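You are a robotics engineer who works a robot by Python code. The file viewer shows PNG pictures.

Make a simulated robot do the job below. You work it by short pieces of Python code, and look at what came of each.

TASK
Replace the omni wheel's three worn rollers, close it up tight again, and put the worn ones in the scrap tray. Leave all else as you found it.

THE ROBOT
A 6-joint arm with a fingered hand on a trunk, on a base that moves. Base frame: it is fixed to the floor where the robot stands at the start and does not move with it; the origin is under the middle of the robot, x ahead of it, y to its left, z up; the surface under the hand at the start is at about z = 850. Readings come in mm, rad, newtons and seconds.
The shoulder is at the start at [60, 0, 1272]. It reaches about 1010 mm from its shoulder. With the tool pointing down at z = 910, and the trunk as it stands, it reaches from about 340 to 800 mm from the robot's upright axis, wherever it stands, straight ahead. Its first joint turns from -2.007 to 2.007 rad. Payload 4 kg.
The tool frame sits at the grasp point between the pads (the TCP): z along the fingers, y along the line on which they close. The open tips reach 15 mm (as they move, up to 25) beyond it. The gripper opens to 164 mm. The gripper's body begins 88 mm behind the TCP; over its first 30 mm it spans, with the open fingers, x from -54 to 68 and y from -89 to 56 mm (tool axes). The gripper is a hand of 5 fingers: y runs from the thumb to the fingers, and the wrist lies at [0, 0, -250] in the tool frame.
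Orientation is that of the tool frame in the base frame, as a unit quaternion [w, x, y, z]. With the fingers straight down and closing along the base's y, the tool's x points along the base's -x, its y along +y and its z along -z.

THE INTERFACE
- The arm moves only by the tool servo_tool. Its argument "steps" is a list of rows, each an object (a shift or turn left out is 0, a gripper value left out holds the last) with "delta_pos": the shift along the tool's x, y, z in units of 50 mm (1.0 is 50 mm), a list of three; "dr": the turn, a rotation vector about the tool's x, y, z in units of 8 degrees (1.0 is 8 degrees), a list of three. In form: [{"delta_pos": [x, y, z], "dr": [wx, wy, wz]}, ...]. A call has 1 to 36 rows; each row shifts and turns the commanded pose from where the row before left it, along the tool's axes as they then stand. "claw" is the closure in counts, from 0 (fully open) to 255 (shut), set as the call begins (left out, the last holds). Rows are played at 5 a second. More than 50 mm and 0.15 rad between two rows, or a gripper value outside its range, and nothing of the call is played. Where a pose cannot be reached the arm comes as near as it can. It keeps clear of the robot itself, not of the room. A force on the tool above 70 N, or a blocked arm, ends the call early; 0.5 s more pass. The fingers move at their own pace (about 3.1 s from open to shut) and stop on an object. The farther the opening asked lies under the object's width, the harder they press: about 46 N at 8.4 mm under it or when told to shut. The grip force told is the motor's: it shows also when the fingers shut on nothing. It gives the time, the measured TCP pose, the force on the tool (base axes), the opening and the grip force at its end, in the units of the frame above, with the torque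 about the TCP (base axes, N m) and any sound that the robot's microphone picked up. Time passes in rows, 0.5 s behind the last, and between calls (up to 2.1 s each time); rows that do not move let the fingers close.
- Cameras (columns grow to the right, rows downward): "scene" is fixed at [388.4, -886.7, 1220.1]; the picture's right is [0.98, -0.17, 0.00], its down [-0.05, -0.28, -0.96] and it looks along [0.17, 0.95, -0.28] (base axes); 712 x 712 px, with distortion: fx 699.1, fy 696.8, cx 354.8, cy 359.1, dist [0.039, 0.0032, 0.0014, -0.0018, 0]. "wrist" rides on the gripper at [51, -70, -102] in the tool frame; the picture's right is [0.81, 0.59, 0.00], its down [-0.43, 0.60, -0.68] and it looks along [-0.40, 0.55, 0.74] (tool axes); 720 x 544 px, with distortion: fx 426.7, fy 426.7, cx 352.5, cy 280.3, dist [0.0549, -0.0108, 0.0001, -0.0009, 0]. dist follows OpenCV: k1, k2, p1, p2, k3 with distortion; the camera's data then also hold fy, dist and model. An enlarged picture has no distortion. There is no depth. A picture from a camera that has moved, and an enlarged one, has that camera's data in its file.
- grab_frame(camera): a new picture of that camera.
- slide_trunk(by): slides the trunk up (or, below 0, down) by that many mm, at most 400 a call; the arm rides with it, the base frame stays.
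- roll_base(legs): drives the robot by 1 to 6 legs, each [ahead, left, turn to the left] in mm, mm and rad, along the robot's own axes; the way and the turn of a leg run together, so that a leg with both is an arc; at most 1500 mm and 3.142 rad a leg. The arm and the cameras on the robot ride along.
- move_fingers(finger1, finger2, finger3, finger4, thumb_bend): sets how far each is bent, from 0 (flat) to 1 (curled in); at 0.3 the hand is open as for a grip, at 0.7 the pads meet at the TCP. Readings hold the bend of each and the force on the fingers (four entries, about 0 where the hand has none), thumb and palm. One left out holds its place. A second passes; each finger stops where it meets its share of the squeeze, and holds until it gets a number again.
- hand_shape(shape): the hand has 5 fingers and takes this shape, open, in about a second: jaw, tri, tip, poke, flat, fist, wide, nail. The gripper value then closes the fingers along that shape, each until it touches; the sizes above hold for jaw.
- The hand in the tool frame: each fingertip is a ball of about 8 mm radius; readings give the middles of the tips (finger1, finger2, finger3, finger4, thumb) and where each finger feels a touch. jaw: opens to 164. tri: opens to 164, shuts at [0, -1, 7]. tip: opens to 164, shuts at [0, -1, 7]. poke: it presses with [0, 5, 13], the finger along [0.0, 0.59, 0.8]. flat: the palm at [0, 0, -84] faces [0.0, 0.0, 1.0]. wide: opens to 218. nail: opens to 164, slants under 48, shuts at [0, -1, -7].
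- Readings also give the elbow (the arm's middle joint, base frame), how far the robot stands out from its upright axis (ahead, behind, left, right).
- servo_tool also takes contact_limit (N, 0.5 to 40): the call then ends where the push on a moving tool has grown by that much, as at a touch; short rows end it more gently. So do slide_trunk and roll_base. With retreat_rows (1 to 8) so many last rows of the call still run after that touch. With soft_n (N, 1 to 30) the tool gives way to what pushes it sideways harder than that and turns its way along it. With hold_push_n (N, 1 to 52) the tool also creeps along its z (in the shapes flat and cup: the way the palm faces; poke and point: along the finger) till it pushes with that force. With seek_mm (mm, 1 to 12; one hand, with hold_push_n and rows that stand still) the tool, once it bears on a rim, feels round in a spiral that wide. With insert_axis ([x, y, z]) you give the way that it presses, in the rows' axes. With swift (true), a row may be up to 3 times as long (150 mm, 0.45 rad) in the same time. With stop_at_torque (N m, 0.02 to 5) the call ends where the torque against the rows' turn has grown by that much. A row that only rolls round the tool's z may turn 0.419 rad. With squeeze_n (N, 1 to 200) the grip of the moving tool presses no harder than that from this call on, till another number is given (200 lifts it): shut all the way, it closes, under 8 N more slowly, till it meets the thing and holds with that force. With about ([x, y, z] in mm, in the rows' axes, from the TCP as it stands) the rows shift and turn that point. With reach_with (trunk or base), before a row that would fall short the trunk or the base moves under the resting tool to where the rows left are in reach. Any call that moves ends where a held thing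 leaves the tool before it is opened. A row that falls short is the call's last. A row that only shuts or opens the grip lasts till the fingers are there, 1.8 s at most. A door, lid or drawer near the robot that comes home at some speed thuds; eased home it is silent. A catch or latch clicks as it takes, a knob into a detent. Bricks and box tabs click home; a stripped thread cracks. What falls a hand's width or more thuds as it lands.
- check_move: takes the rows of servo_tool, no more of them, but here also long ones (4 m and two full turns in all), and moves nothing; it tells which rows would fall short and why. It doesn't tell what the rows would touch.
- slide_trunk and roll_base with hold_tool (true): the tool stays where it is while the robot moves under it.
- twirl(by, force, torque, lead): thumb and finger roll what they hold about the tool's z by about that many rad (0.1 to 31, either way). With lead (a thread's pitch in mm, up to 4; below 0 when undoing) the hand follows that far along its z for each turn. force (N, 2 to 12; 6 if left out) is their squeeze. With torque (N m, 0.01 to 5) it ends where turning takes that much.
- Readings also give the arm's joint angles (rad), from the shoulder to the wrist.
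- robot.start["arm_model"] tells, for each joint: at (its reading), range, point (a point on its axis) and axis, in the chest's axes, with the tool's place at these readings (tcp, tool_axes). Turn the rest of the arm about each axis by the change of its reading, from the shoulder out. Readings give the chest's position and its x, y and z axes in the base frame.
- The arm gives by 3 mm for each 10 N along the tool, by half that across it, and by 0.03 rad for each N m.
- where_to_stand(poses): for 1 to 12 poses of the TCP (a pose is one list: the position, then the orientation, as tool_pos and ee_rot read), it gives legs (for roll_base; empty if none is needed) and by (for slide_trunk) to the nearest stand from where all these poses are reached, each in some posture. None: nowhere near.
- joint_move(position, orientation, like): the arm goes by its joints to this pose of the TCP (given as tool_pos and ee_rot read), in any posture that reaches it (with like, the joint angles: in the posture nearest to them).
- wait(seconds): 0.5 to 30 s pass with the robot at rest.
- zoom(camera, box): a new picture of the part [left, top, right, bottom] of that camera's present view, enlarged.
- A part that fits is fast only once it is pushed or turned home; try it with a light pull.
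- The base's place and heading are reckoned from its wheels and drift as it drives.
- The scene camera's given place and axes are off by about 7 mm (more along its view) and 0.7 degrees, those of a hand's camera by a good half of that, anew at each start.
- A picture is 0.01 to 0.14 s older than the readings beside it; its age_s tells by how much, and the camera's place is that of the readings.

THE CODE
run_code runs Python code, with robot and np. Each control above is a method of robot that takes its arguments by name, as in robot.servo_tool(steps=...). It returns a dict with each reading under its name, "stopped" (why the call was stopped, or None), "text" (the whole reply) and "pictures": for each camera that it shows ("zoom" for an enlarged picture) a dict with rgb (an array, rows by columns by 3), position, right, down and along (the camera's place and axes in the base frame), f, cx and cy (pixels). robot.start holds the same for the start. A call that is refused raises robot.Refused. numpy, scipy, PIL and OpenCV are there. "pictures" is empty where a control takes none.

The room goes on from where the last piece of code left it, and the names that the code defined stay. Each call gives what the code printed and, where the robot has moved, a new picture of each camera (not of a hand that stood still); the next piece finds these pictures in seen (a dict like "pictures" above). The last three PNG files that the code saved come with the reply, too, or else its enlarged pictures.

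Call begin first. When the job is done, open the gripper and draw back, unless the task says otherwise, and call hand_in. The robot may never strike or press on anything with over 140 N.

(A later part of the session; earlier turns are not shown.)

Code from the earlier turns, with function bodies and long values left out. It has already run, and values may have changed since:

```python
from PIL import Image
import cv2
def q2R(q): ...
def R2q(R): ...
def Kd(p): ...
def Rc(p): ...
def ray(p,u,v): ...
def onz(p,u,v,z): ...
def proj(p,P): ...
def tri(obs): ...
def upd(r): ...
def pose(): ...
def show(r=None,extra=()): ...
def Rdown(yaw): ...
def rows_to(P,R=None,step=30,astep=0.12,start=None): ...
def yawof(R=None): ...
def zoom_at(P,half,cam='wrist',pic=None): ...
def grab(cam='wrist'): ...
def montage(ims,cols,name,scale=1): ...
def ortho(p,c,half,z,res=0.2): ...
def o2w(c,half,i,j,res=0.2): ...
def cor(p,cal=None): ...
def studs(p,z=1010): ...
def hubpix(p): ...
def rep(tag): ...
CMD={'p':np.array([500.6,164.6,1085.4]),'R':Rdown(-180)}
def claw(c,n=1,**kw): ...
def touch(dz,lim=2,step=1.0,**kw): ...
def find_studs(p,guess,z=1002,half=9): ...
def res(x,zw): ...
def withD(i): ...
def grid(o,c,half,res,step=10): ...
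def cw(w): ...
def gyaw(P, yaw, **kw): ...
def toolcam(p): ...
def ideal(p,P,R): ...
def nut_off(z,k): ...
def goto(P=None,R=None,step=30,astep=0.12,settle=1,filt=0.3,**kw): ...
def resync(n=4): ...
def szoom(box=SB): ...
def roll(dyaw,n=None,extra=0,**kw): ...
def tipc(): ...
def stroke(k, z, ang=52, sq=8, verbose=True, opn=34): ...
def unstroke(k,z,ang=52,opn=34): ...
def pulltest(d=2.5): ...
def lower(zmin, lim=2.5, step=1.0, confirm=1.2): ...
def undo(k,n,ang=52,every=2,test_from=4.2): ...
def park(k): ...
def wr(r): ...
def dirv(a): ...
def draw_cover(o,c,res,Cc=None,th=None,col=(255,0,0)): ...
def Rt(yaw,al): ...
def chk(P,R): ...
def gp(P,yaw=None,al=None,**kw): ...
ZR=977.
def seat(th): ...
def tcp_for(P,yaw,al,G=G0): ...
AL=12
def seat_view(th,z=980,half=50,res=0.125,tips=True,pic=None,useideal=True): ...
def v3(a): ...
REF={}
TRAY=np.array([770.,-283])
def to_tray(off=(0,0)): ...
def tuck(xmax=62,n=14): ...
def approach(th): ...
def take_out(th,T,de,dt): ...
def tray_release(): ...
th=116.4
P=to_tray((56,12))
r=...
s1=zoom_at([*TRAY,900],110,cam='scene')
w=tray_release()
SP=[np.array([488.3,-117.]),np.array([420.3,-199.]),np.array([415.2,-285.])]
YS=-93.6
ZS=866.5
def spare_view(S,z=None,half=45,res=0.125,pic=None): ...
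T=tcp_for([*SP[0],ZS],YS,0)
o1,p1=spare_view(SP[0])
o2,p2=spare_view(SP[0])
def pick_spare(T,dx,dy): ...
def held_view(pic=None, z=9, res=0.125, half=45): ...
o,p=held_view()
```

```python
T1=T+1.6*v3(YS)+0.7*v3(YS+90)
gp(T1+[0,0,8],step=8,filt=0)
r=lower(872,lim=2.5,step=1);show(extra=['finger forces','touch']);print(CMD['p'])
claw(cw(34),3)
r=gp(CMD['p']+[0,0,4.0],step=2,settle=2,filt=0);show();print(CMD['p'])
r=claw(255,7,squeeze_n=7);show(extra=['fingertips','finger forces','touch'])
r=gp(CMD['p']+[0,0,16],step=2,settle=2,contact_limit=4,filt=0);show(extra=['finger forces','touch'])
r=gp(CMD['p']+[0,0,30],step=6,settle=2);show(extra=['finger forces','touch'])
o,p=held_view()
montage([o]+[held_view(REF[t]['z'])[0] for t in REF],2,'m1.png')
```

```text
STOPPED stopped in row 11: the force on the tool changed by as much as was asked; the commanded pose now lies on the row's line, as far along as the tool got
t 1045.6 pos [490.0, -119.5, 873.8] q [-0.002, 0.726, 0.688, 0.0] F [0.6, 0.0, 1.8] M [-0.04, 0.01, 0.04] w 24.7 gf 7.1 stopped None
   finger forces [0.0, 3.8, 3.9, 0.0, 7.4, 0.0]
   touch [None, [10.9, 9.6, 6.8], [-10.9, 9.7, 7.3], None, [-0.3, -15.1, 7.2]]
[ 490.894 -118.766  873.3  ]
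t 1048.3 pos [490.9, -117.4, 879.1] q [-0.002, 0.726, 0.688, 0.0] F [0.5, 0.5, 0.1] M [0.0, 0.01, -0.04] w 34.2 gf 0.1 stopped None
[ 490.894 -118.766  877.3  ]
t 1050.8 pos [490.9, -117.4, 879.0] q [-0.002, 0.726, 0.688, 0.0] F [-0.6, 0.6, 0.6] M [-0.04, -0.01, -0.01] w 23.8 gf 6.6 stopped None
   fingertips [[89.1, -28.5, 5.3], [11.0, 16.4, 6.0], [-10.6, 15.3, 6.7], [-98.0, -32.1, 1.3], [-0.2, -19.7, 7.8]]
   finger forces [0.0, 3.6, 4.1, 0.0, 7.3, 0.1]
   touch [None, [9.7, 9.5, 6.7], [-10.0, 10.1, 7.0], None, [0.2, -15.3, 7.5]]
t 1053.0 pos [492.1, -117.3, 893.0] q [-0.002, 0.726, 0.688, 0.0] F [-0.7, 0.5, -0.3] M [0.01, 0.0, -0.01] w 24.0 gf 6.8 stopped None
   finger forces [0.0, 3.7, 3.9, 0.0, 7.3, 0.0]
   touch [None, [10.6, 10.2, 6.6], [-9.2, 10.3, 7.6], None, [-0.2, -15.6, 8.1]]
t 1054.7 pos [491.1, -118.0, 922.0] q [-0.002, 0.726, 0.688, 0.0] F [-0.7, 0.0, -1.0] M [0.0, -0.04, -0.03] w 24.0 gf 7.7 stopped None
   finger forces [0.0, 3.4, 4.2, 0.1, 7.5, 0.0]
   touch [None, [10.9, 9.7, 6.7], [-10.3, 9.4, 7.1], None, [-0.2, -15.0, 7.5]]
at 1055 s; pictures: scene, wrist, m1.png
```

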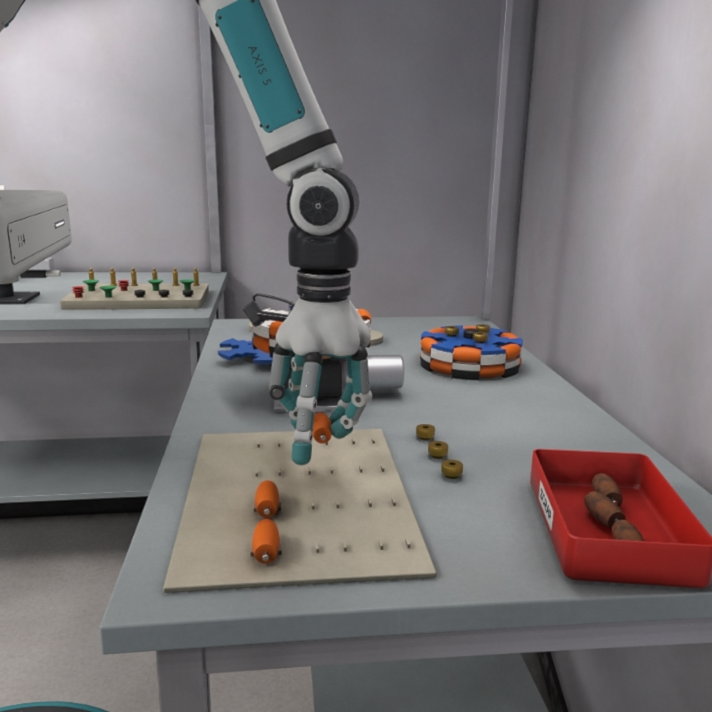

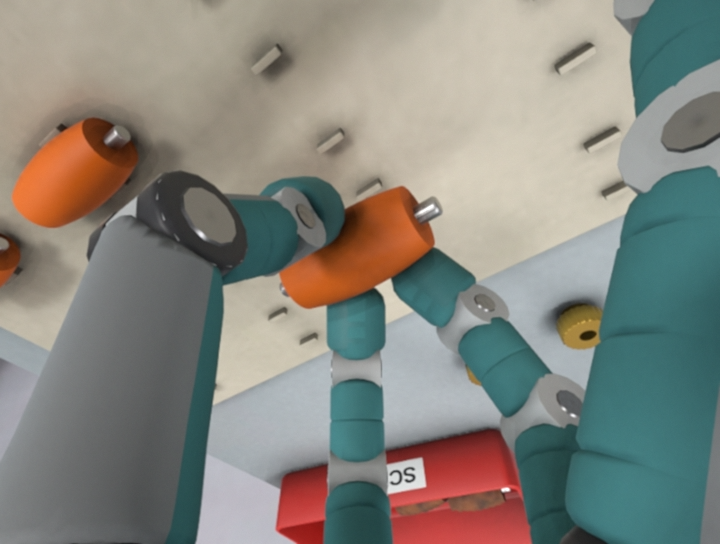

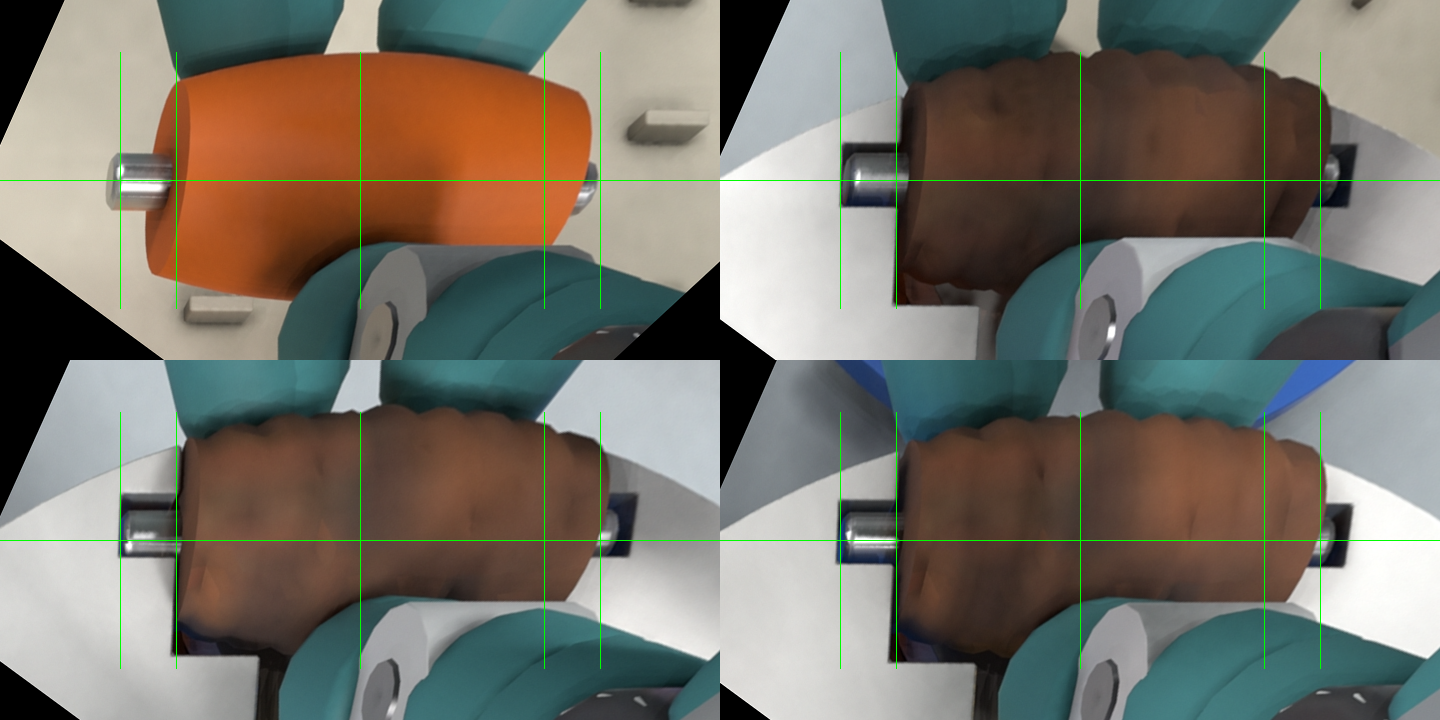

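```python
th=-63.6
G=np.array([1.8,-2.2,9.])
def to_seat(th,G,h=18):
    T=tcp_for(seat(th),th-90,AL,G)
    gp([*CMD['p'][:2],1070],step=20)
    gp(T+[0,0,80],th-90,AL,step=20,astep=0.09,settle=2)
    gp(T+[0,0,35],step=10,settle=2)
    gp(T+[0,0,h],step=4,settle=3,contact_limit=3);show(extra=['touch'])
    return T
def check_seat(th,h,name='m2.png'):
    p=zoom_at(seat(th)+[0,0,h/2],130)
    o1,_=seat_view(th,tips=False,pic=p)
    o2,_=seat_view(th,z=ZR+h,tips=False,pic=p)
    montage([o1[200:680,60:740],o2[200:680,60:740]],2,name)
    s=zoom_at(seat(th)+[0,0,h/2],45,cam='scene');Image.fromarray(s['rgb']).save('m1.png')
    return p,s
T=to_seat(th,G)
p,s=check_seat(th,18)
```

```text
t 1063.6 pos [546.7, 98.2, 1003.3] q [-0.102, 0.968, 0.227, -0.025] F [-0.4, 0.3, -0.3] M [0.05, 0.02, 0.02] w 24.1 gf 6.7 stopped None
   touch [None, [10.3, 9.8, 6.8], [-10.1, 9.7, 6.8], None, [-0.3, -15.2, 6.5]]
at 1064 s; pictures: scene, wrist, m2.png, m1.png
```

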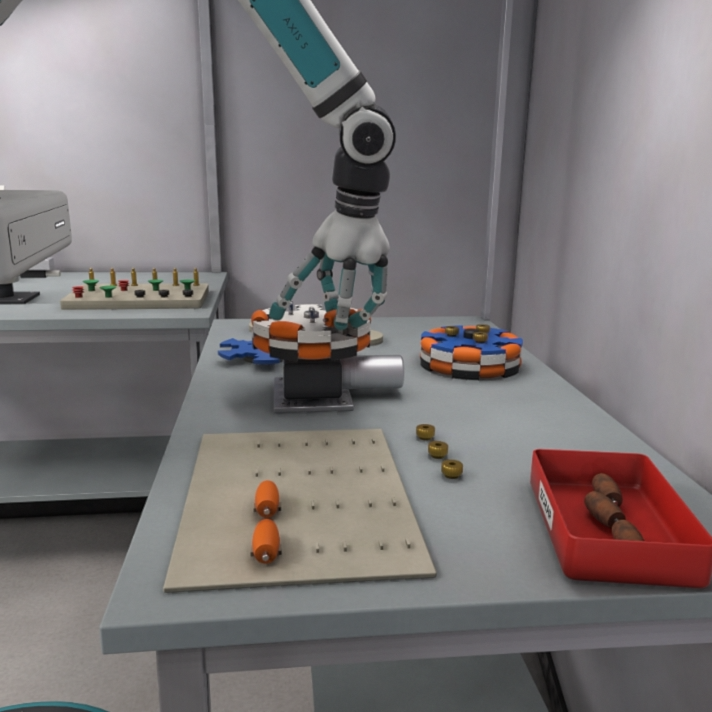

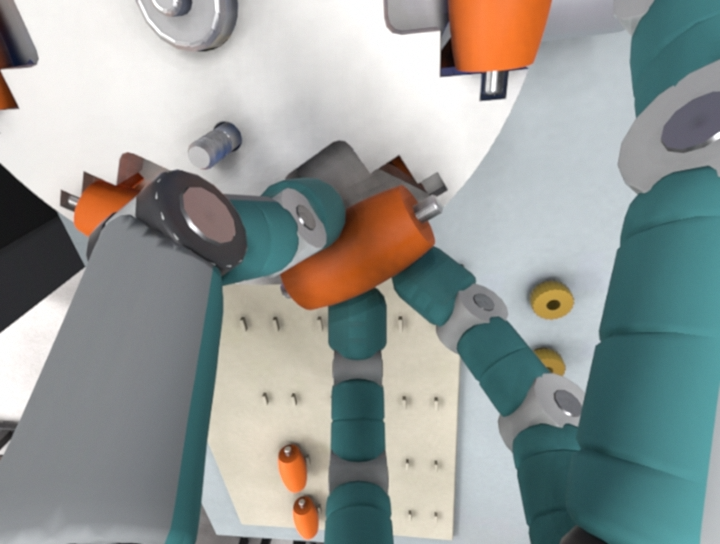

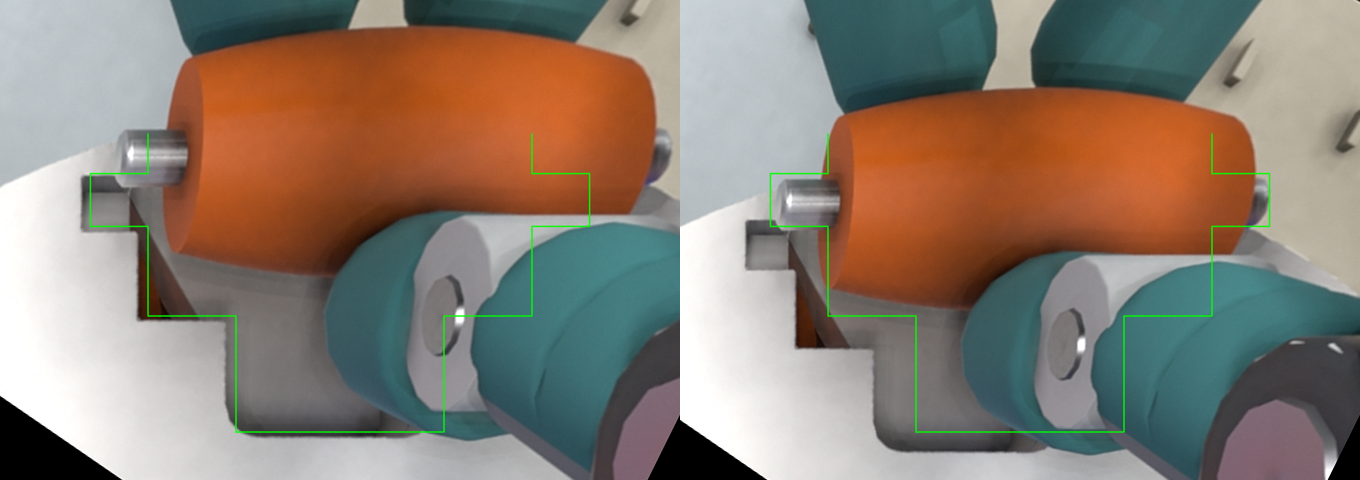

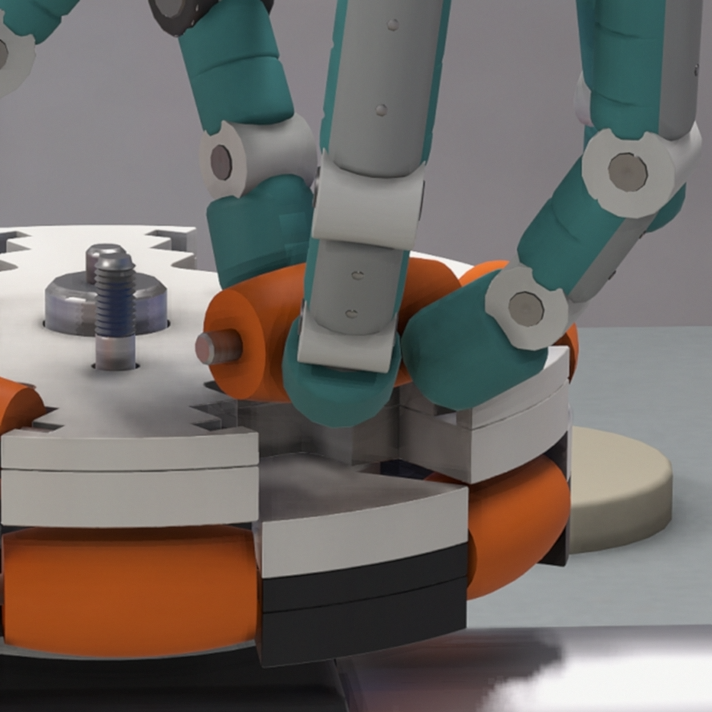

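```python
T=T+1.1*v3(th+90)-0.2*v3(th)
gp(T+[0,0,18],settle=1,filt=0)
r=gp(T+[0,0,8],step=1.5,settle=3,contact_limit=2.5,filt=0);show(extra=['touch'])
p,s=check_seat(th,CMD['p'][2]-T[2])
```

```text
t 1066.6 pos [547.0, 97.6, 992.7] q [-0.102, 0.968, 0.227, -0.025] F [0.0, 0.3, -0.5] M [0.02, 0.0, -0.01] w 24.6 gf 7.1 stopped None
   touch [None, [11.2, 10.1, 7.6], [-11.7, 9.3, 7.1], None, [-0.1, -14.8, 6.2]]
at 1067 s; pictures: scene, wrist, m2.png, m1.png
```

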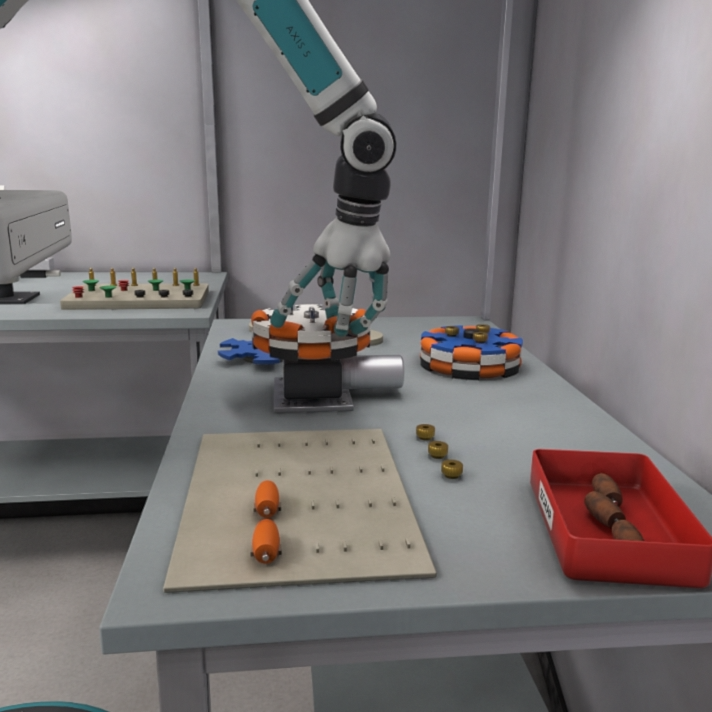

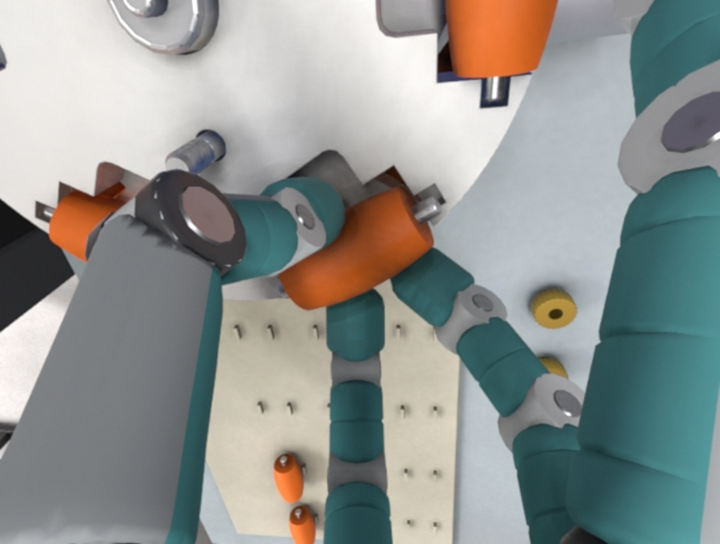

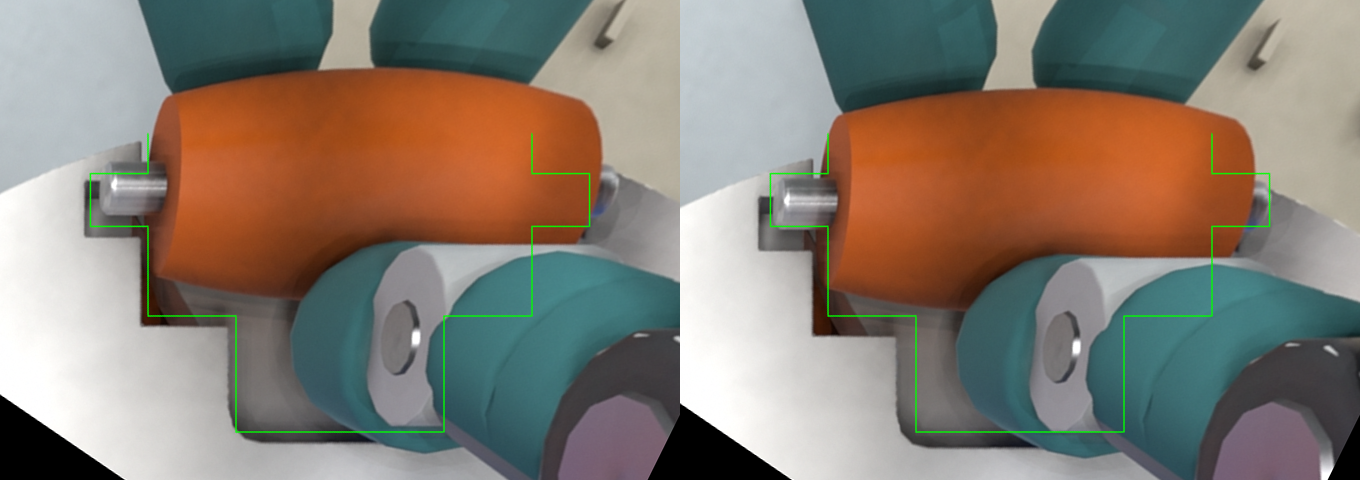

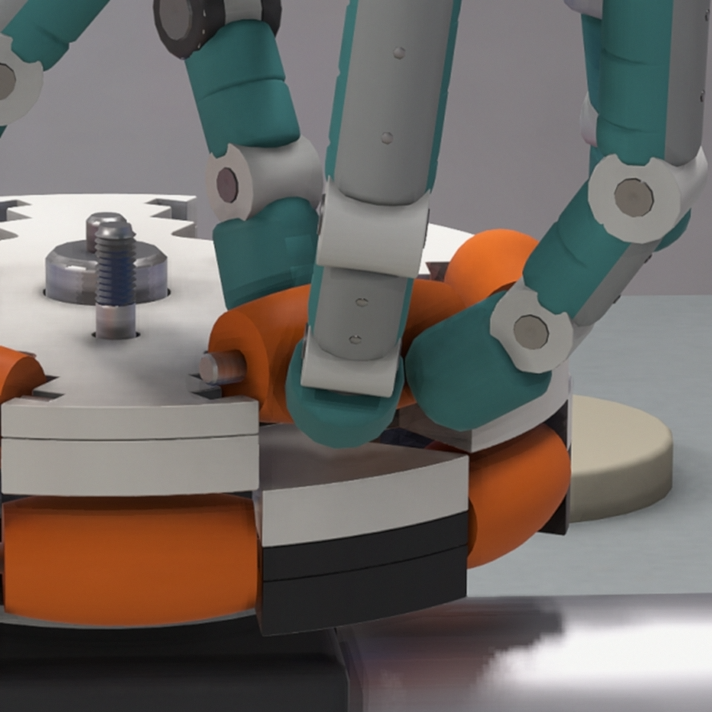

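```python
T=T+0.4*v3(th+90)-0.7*v3(th)
gp(T+[0,0,7],settle=2,filt=0)
r=lower(T[2]-2.5,lim=2.5,step=0.8);show(extra=['touch','finger forces']);print(CMD['p']-T)
p,s=check_seat(th,0)
```

```text
STOPPED stopped in row 12: the force on the tool changed by as much as was asked; the commanded pose now lies on the row's line, as far along as the tool got
t 1071.6 pos [546.8, 98.3, 985.5] q [-0.102, 0.968, 0.228, -0.025] F [0.2, 0.1, 1.8] M [-0.03, -0.03, 0.01] w 24.4 gf 7.1 stopped None
   touch [None, [10.4, 10.6, 6.8], [-11.6, 8.8, 6.8], None, [0.6, -15.2, 7.2]]
   finger forces [0.0, 4.2, 3.9, 0.0, 7.9, 0.1]
[ 0.     0.    -0.246]
at 1072 s; pictures: scene, wrist, m2.png, m1.png
```

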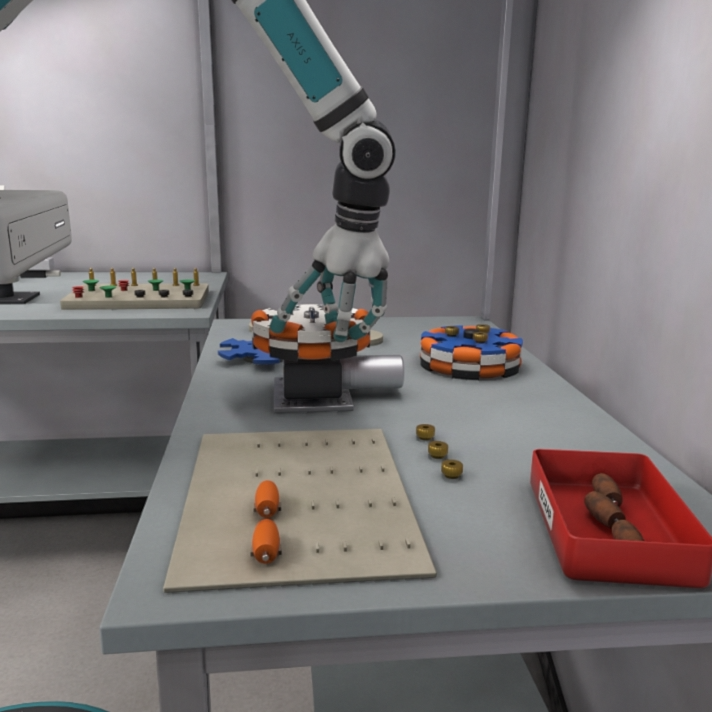

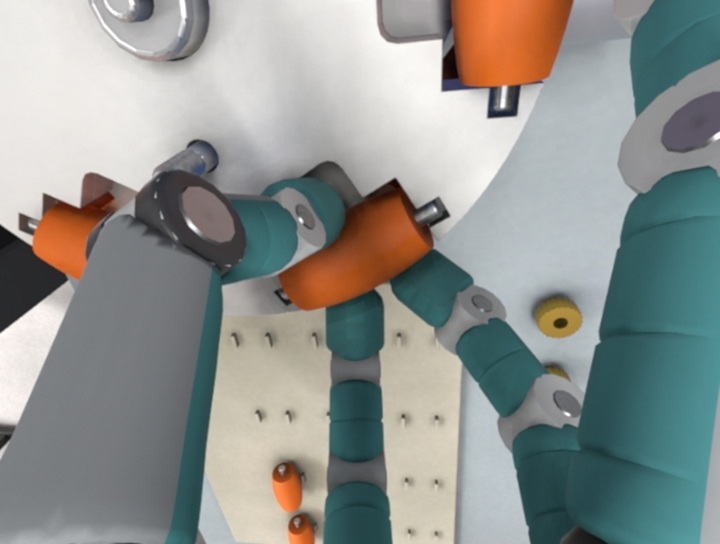

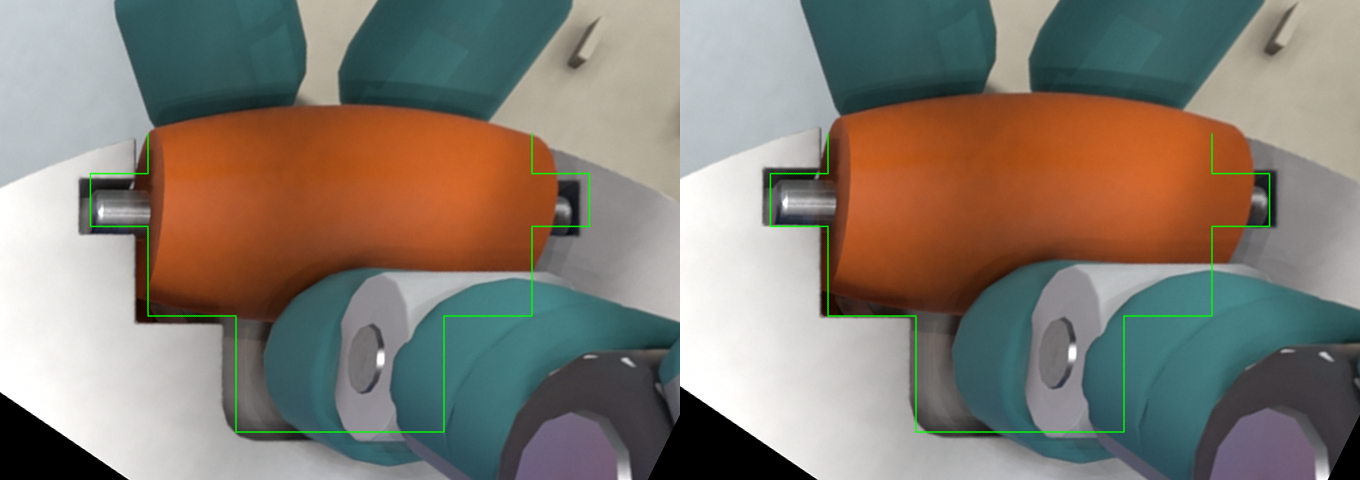

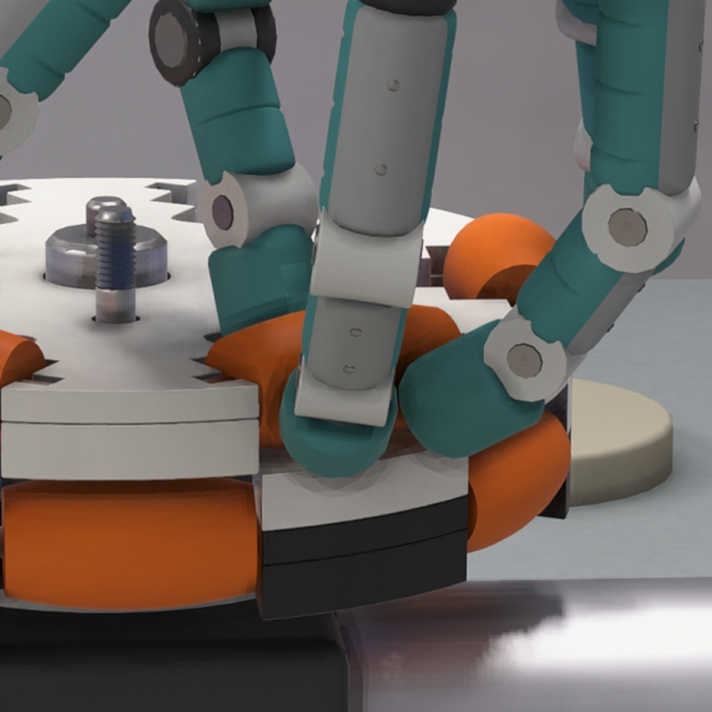

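```python
def let_go(th):
    r=claw(cw(29),2);
    r=gp(CMD['p']+1.3*v3(th)+[0,0,0.5],settle=2,filt=0,claw=cw(33));show(extra=['touch','finger forces'])
    r=gp(CMD['p']+[0,0,22],step=1.5,settle=2,contact_limit=3,filt=0);show()
    r=gp(CMD['p']+[0,0,25],step=10,settle=2)
    o,p=seat_view(th,tips=False)
    s=zoom_at(seat(th),45,cam='scene');montage([o[44:756,44:756],s['rgb']],2,'m1.png')
let_go(th)
ZS=868.8
def go_spare(i):
    gp([*CMD['p'][:2],1070],step=20)
    gp([*SP[i],1050],YS,0,step=25,claw=cw(38))
    T=tcp_for([*SP[i],ZS],YS,0)
    gp(T+[0,0,60],step=20,settle=2)
    gp(T+[0,0,25],step=10,settle=3);show()
    o2,p2=spare_view(SP[i]);Image.fromarray(o2).save('m2.png')
    return T
TS=go_spare(1)
```

```text
t 1073.9 pos [547.1, 97.5, 984.1] q [-0.102, 0.968, 0.227, -0.025] F [0.0, 0.4, 0.2] M [-0.03, 0.01, 0.02] w 31.9 gf 0.0 stopped None
   touch None
   finger forces [0.0, 0.0, 0.0, 0.0, 0.0, 0.0]
t 1077.4 pos [549.2, 97.3, 1005.8] q [-0.102, 0.968, 0.228, -0.025] F [-0.2, 0.3, 1.1] M [-0.05, 0.04, 0.02] w 31.9 gf 0.1 stopped None
t 1086.3 pos [423.3, -199.4, 901.2] q [-0.002, 0.727, 0.686, -0.001] F [0.6, -0.1, -0.4] M [-0.01, 0.03, -0.01] w 36.0 gf 0.1 stopped None
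at 1086 s; pictures: scene, wrist, m1.png, m2.png
```

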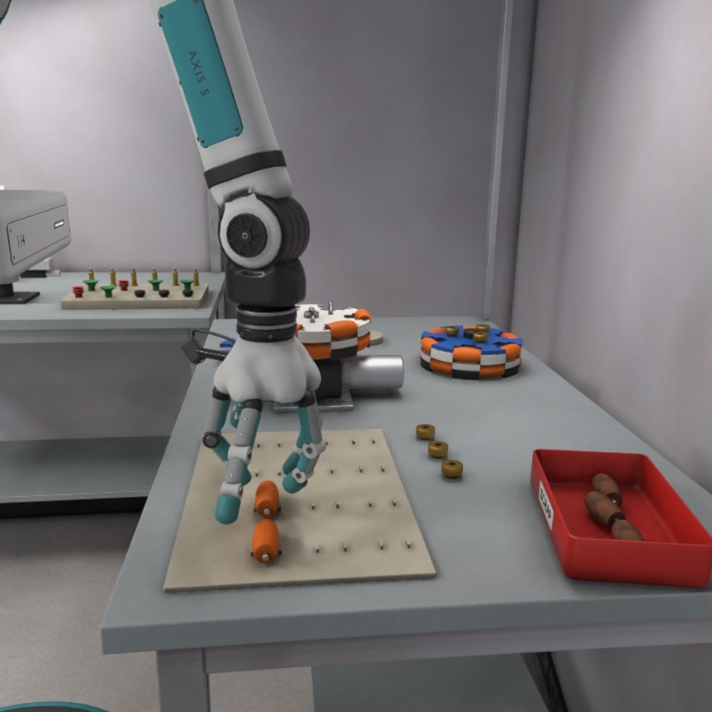

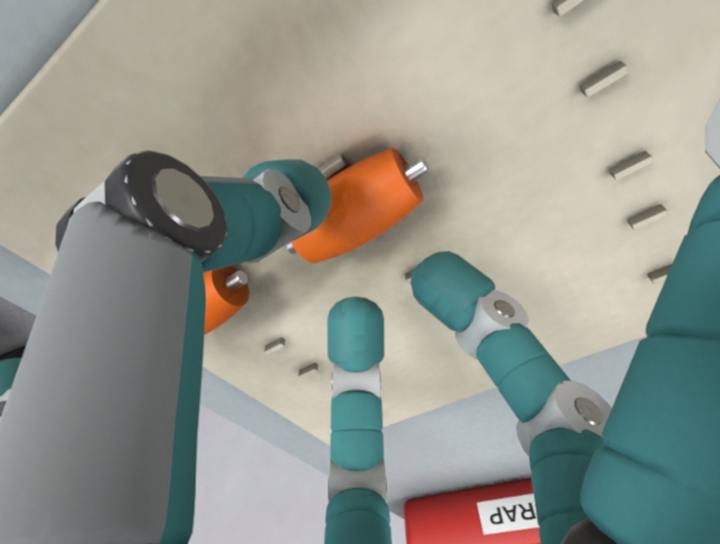

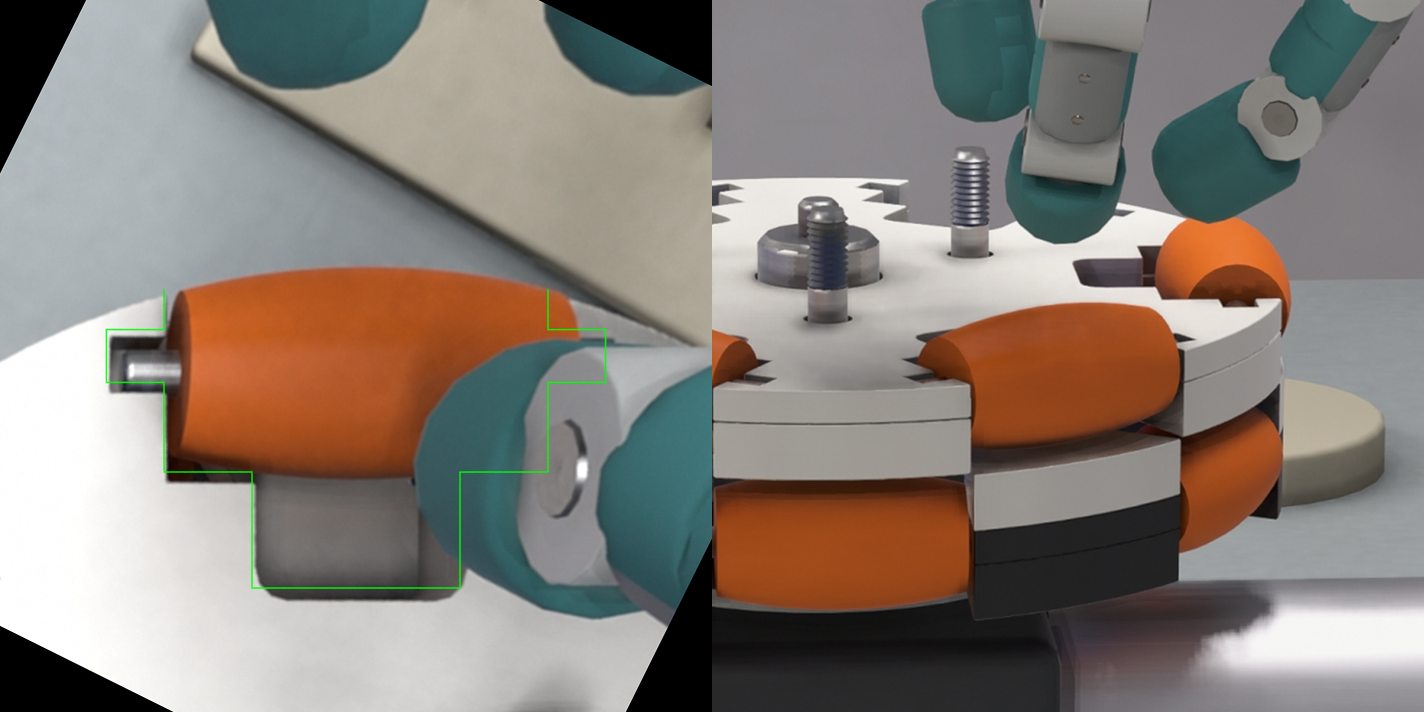

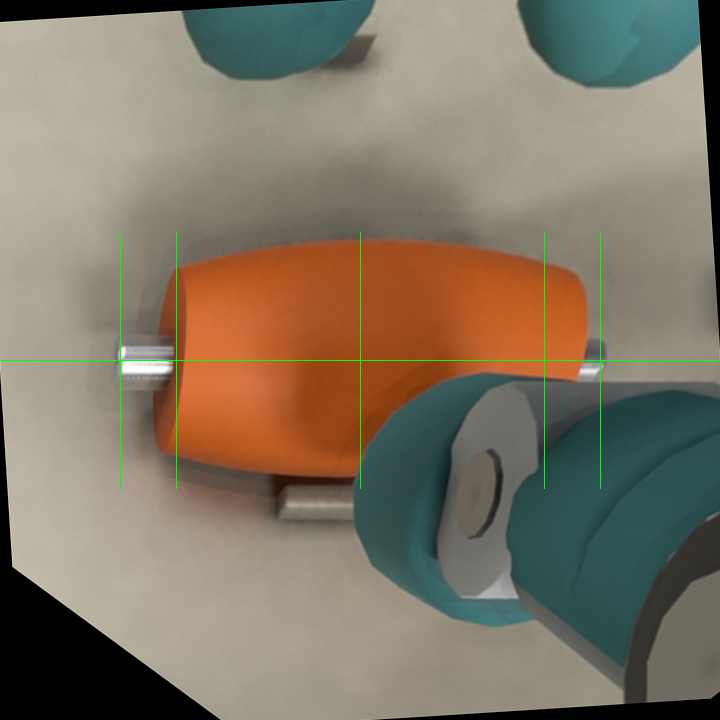

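```python
pick_spare(TS,-0.5,0.2)
o,p=held_view()
montage([o,held_view(REF[-63.6]['z'])[0]],2,'m3.png')
th=56.4
G=np.array([0,-2.2,9.])
T=to_seat(th,G)
p,s=check_seat(th,18)
```

```text
t 1089.5 pos [424.4, -198.8, 876.2] q [-0.002, 0.727, 0.686, -0.001] F [-0.9, -0.2, 0.0] M [-0.01, -0.01, -0.03] w 33.9 gf 0.0 stopped None
   finger forces [0.0, 0.0, 0.0, 0.0, 0.1, 0.1]
   touch None
t 1091.7 pos [424.3, -198.8, 876.2] q [-0.002, 0.727, 0.686, -0.001] F [1.1, -0.9, -0.5] M [0.01, 0.02, -0.03] w 22.7 gf 6.9 stopped None
   fingertips [[90.3, -30.7, 3.7], [10.7, 16.3, 5.1], [-11.1, 15.9, 6.5], [-88.6, -28.7, 4.7], [0.2, -19.4, 6.5]]
   finger forces [0.1, 3.6, 4.3, 0.0, 7.5, 0.0]
   touch [None, [10.0, 9.4, 6.5], [-10.3, 9.5, 7.1], None, [0.6, -14.8, 7.5]]
t 1093.9 pos [424.6, -199.0, 893.7] q [-0.002, 0.727, 0.686, -0.001] F [0.1, -0.2, -1.0] M [-0.02, -0.01, -0.03] w 22.8 gf 7.2 stopped None
   finger forces [0.1, 3.8, 4.7, 0.1, 8.2, 0.0]
   touch [None, [10.8, 10.0, 6.6], [-9.9, 9.5, 7.1], None, [-0.4, -14.6, 6.7]]
t 1095.7 pos [423.1, -198.6, 923.4] q [-0.002, 0.727, 0.686, -0.001] F [1.1, -0.7, -1.1] M [0.03, 0.03, -0.02] w 22.2 gf 7.0 stopped None
   finger forces [0.1, 3.8, 4.7, 0.1, 8.4, 0.0]
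   touch [None, [10.8, 9.9, 6.8], [-10.3, 10.3, 8.0], None, [0.0, -14.4, 7.0]]
t 1107.1 pos [556.1, 243.6, 1004.2] q [-0.03, 0.286, 0.953, -0.098] F [0.2, 0.2, -0.2] M [0.02, -0.01, -0.01] w 22.7 gf 6.6 stopped None
   touch [None, [10.7, 10.3, 6.2], [-9.8, 10.8, 6.6], None, [0.1, -14.9, 7.1]]
at 1107 s; pictures: scene, wrist, m3.png, m2.png, m1.png
```

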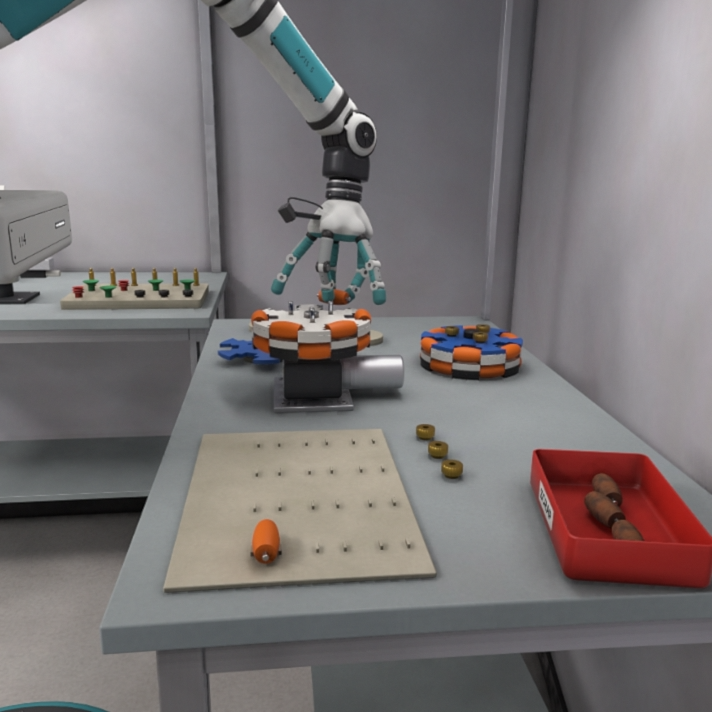

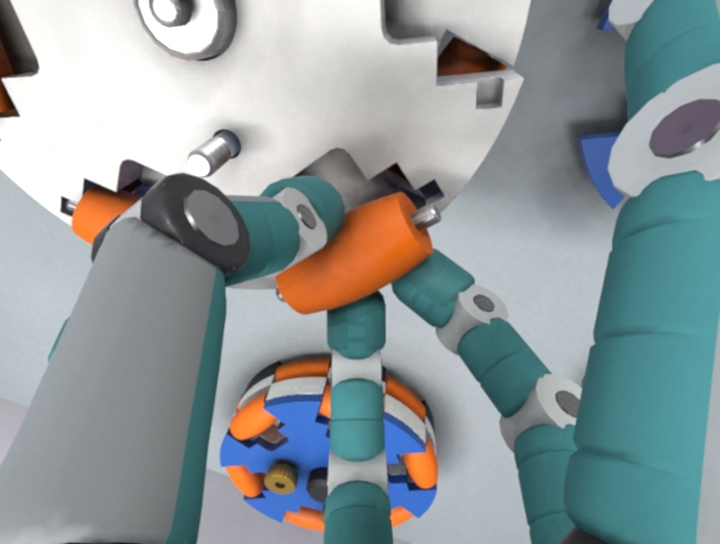

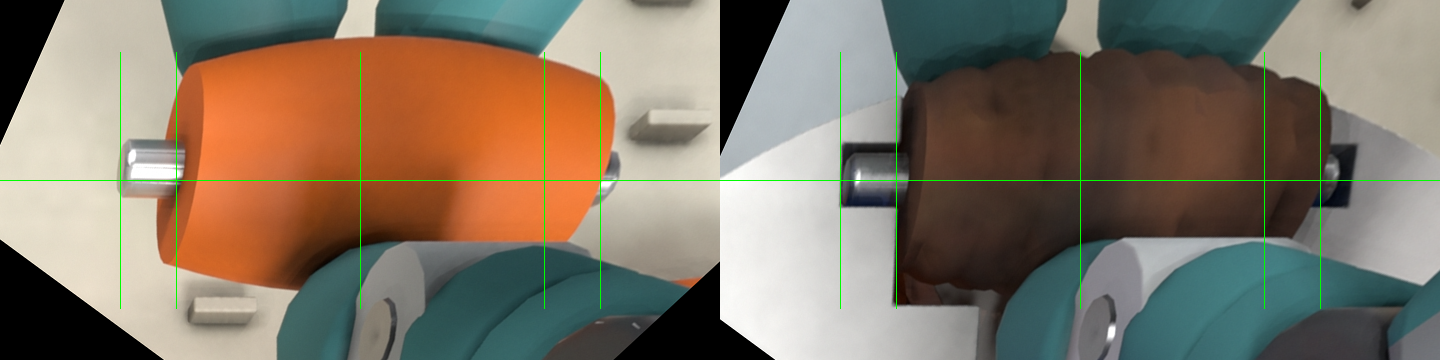

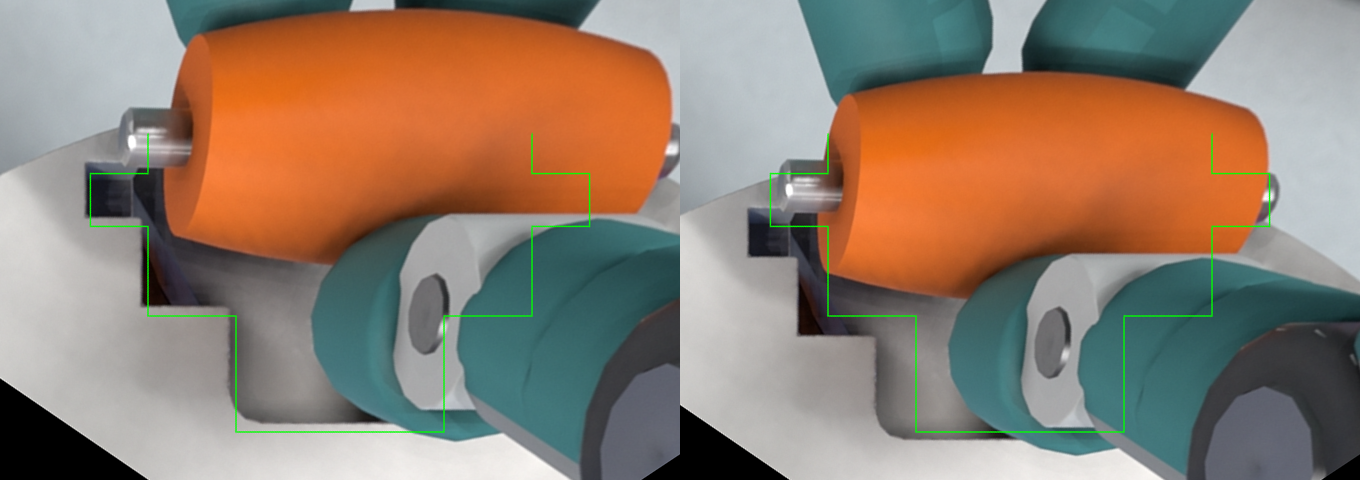

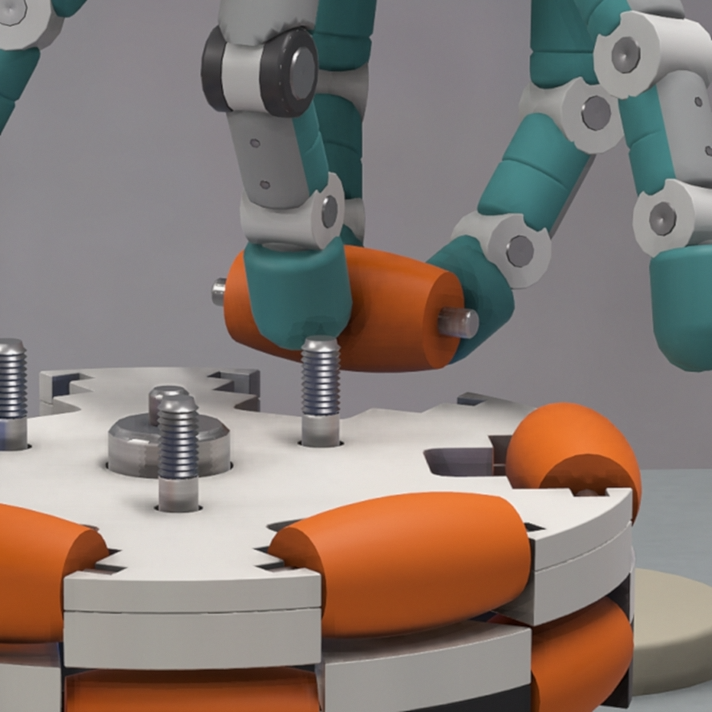

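```python
T=T+0.8*v3(th+90)+0.4*v3(th)
gp(T+[0,0,17],settle=1,filt=0)
r=gp(T+[0,0,7],step=1.5,settle=3,contact_limit=2.5,filt=0);show(extra=['touch'])
p,s=check_seat(th,CMD['p'][2]-T[2]+1)
```

```text
STOPPED stopped in row 8: the force on the tool changed by as much as was asked; the commanded pose now lies on the row's line, as far along as the tool got
t 1109.8 pos [554.9, 244.5, 994.3] q [-0.032, 0.286, 0.953, -0.099] F [0.1, -0.8, 1.4] M [0.0, 0.04, 0.01] w 22.8 gf 6.7 stopped stopped in row 8: the force on the tool changed by as much as was asked; the commanded pose now lies on the row's line, as far along as the tool got
   touch [None, [10.9, 10.0, 5.9], [-10.8, 9.8, 6.5], None, [0.6, -15.0, 6.9]]
at 1110 s; pictures: scene, wrist, m2.png, m1.png
```

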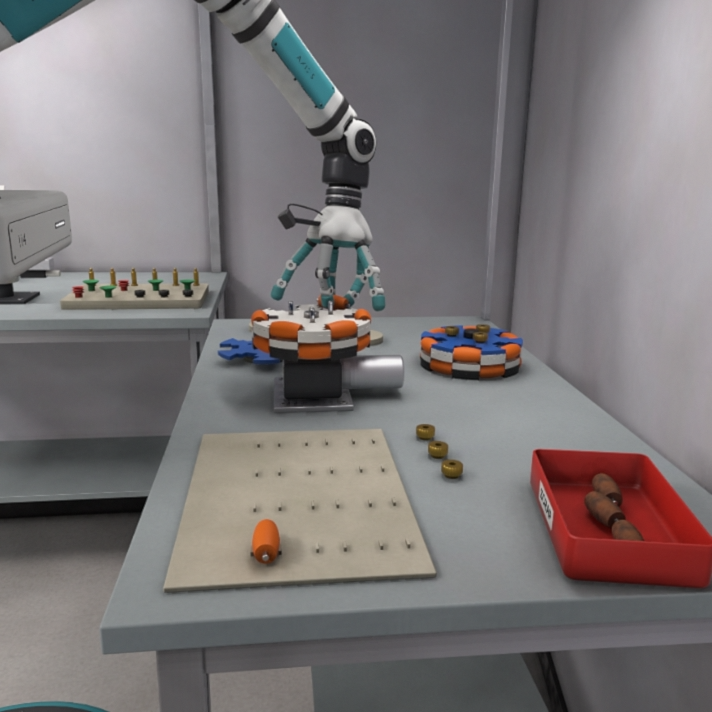

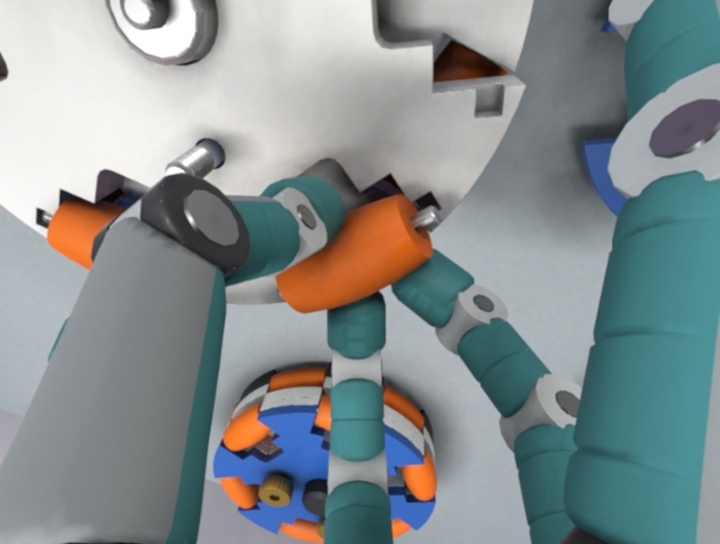

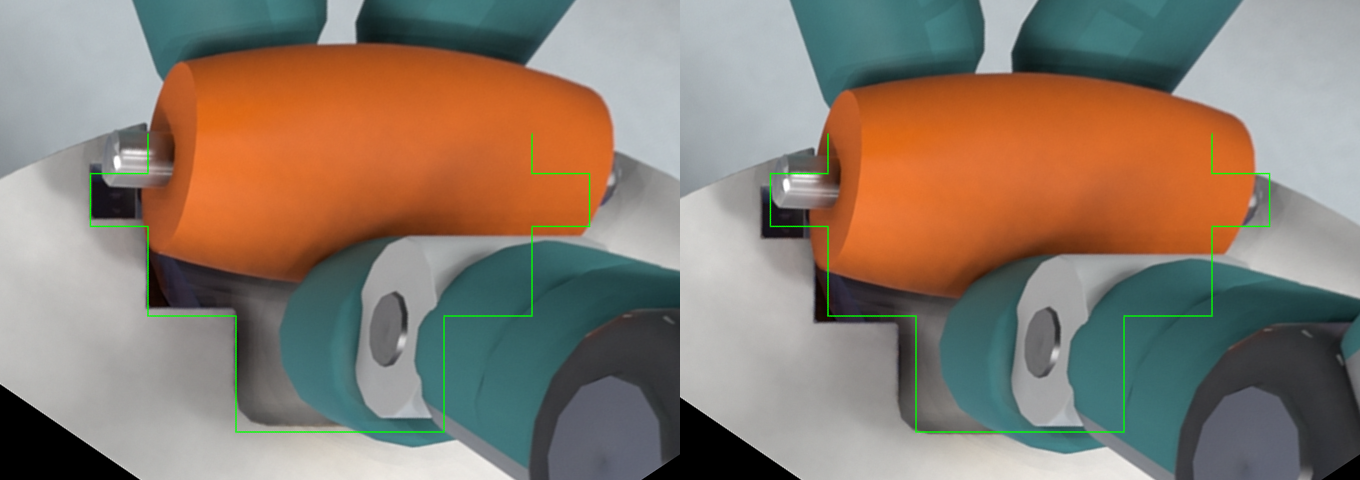

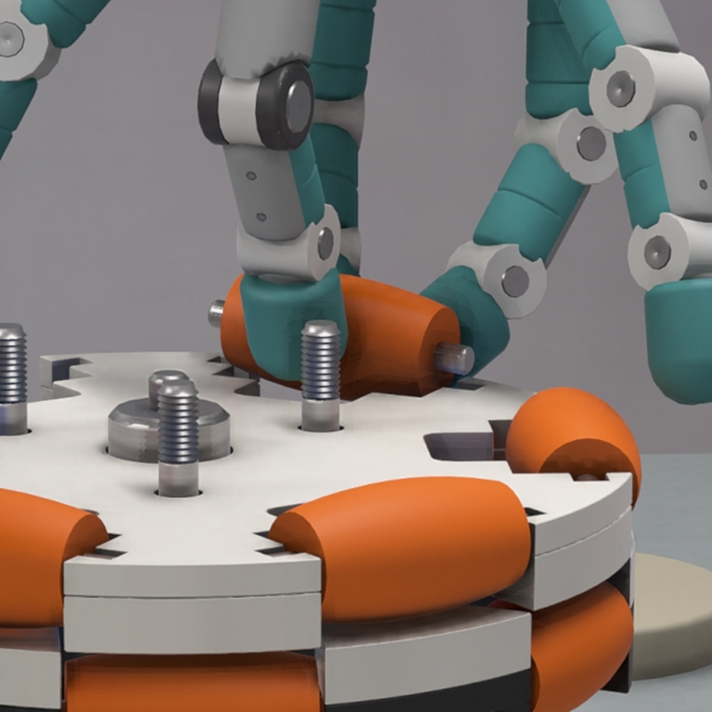

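```python
gp(CMD['p']+[0,0,2.5],settle=1,filt=0)
T=T-1.5*v3(th+90)
gp([*T[:2],CMD['p'][2]],settle=2,filt=0)
r=gp(T+[0,0,6.5],step=1.0,settle=3,contact_limit=2.5,filt=0);show(extra=['touch'])
p,s=check_seat(th,CMD['p'][2]-T[2]+1)
```

```text
t 1112.8 pos [555.5, 241.9, 991.2] q [-0.031, 0.287, 0.952, -0.098] F [0.6, -1.1, 0.5] M [0.0, -0.04, 0.03] w 22.8 gf 6.7 stopped None
   touch [None, [11.5, 10.5, 7.0], [-9.1, 9.8, 6.9], None, [0.3, -14.2, 7.4]]
at 1113 s; pictures: scene, wrist, m2.png, m1.png
```

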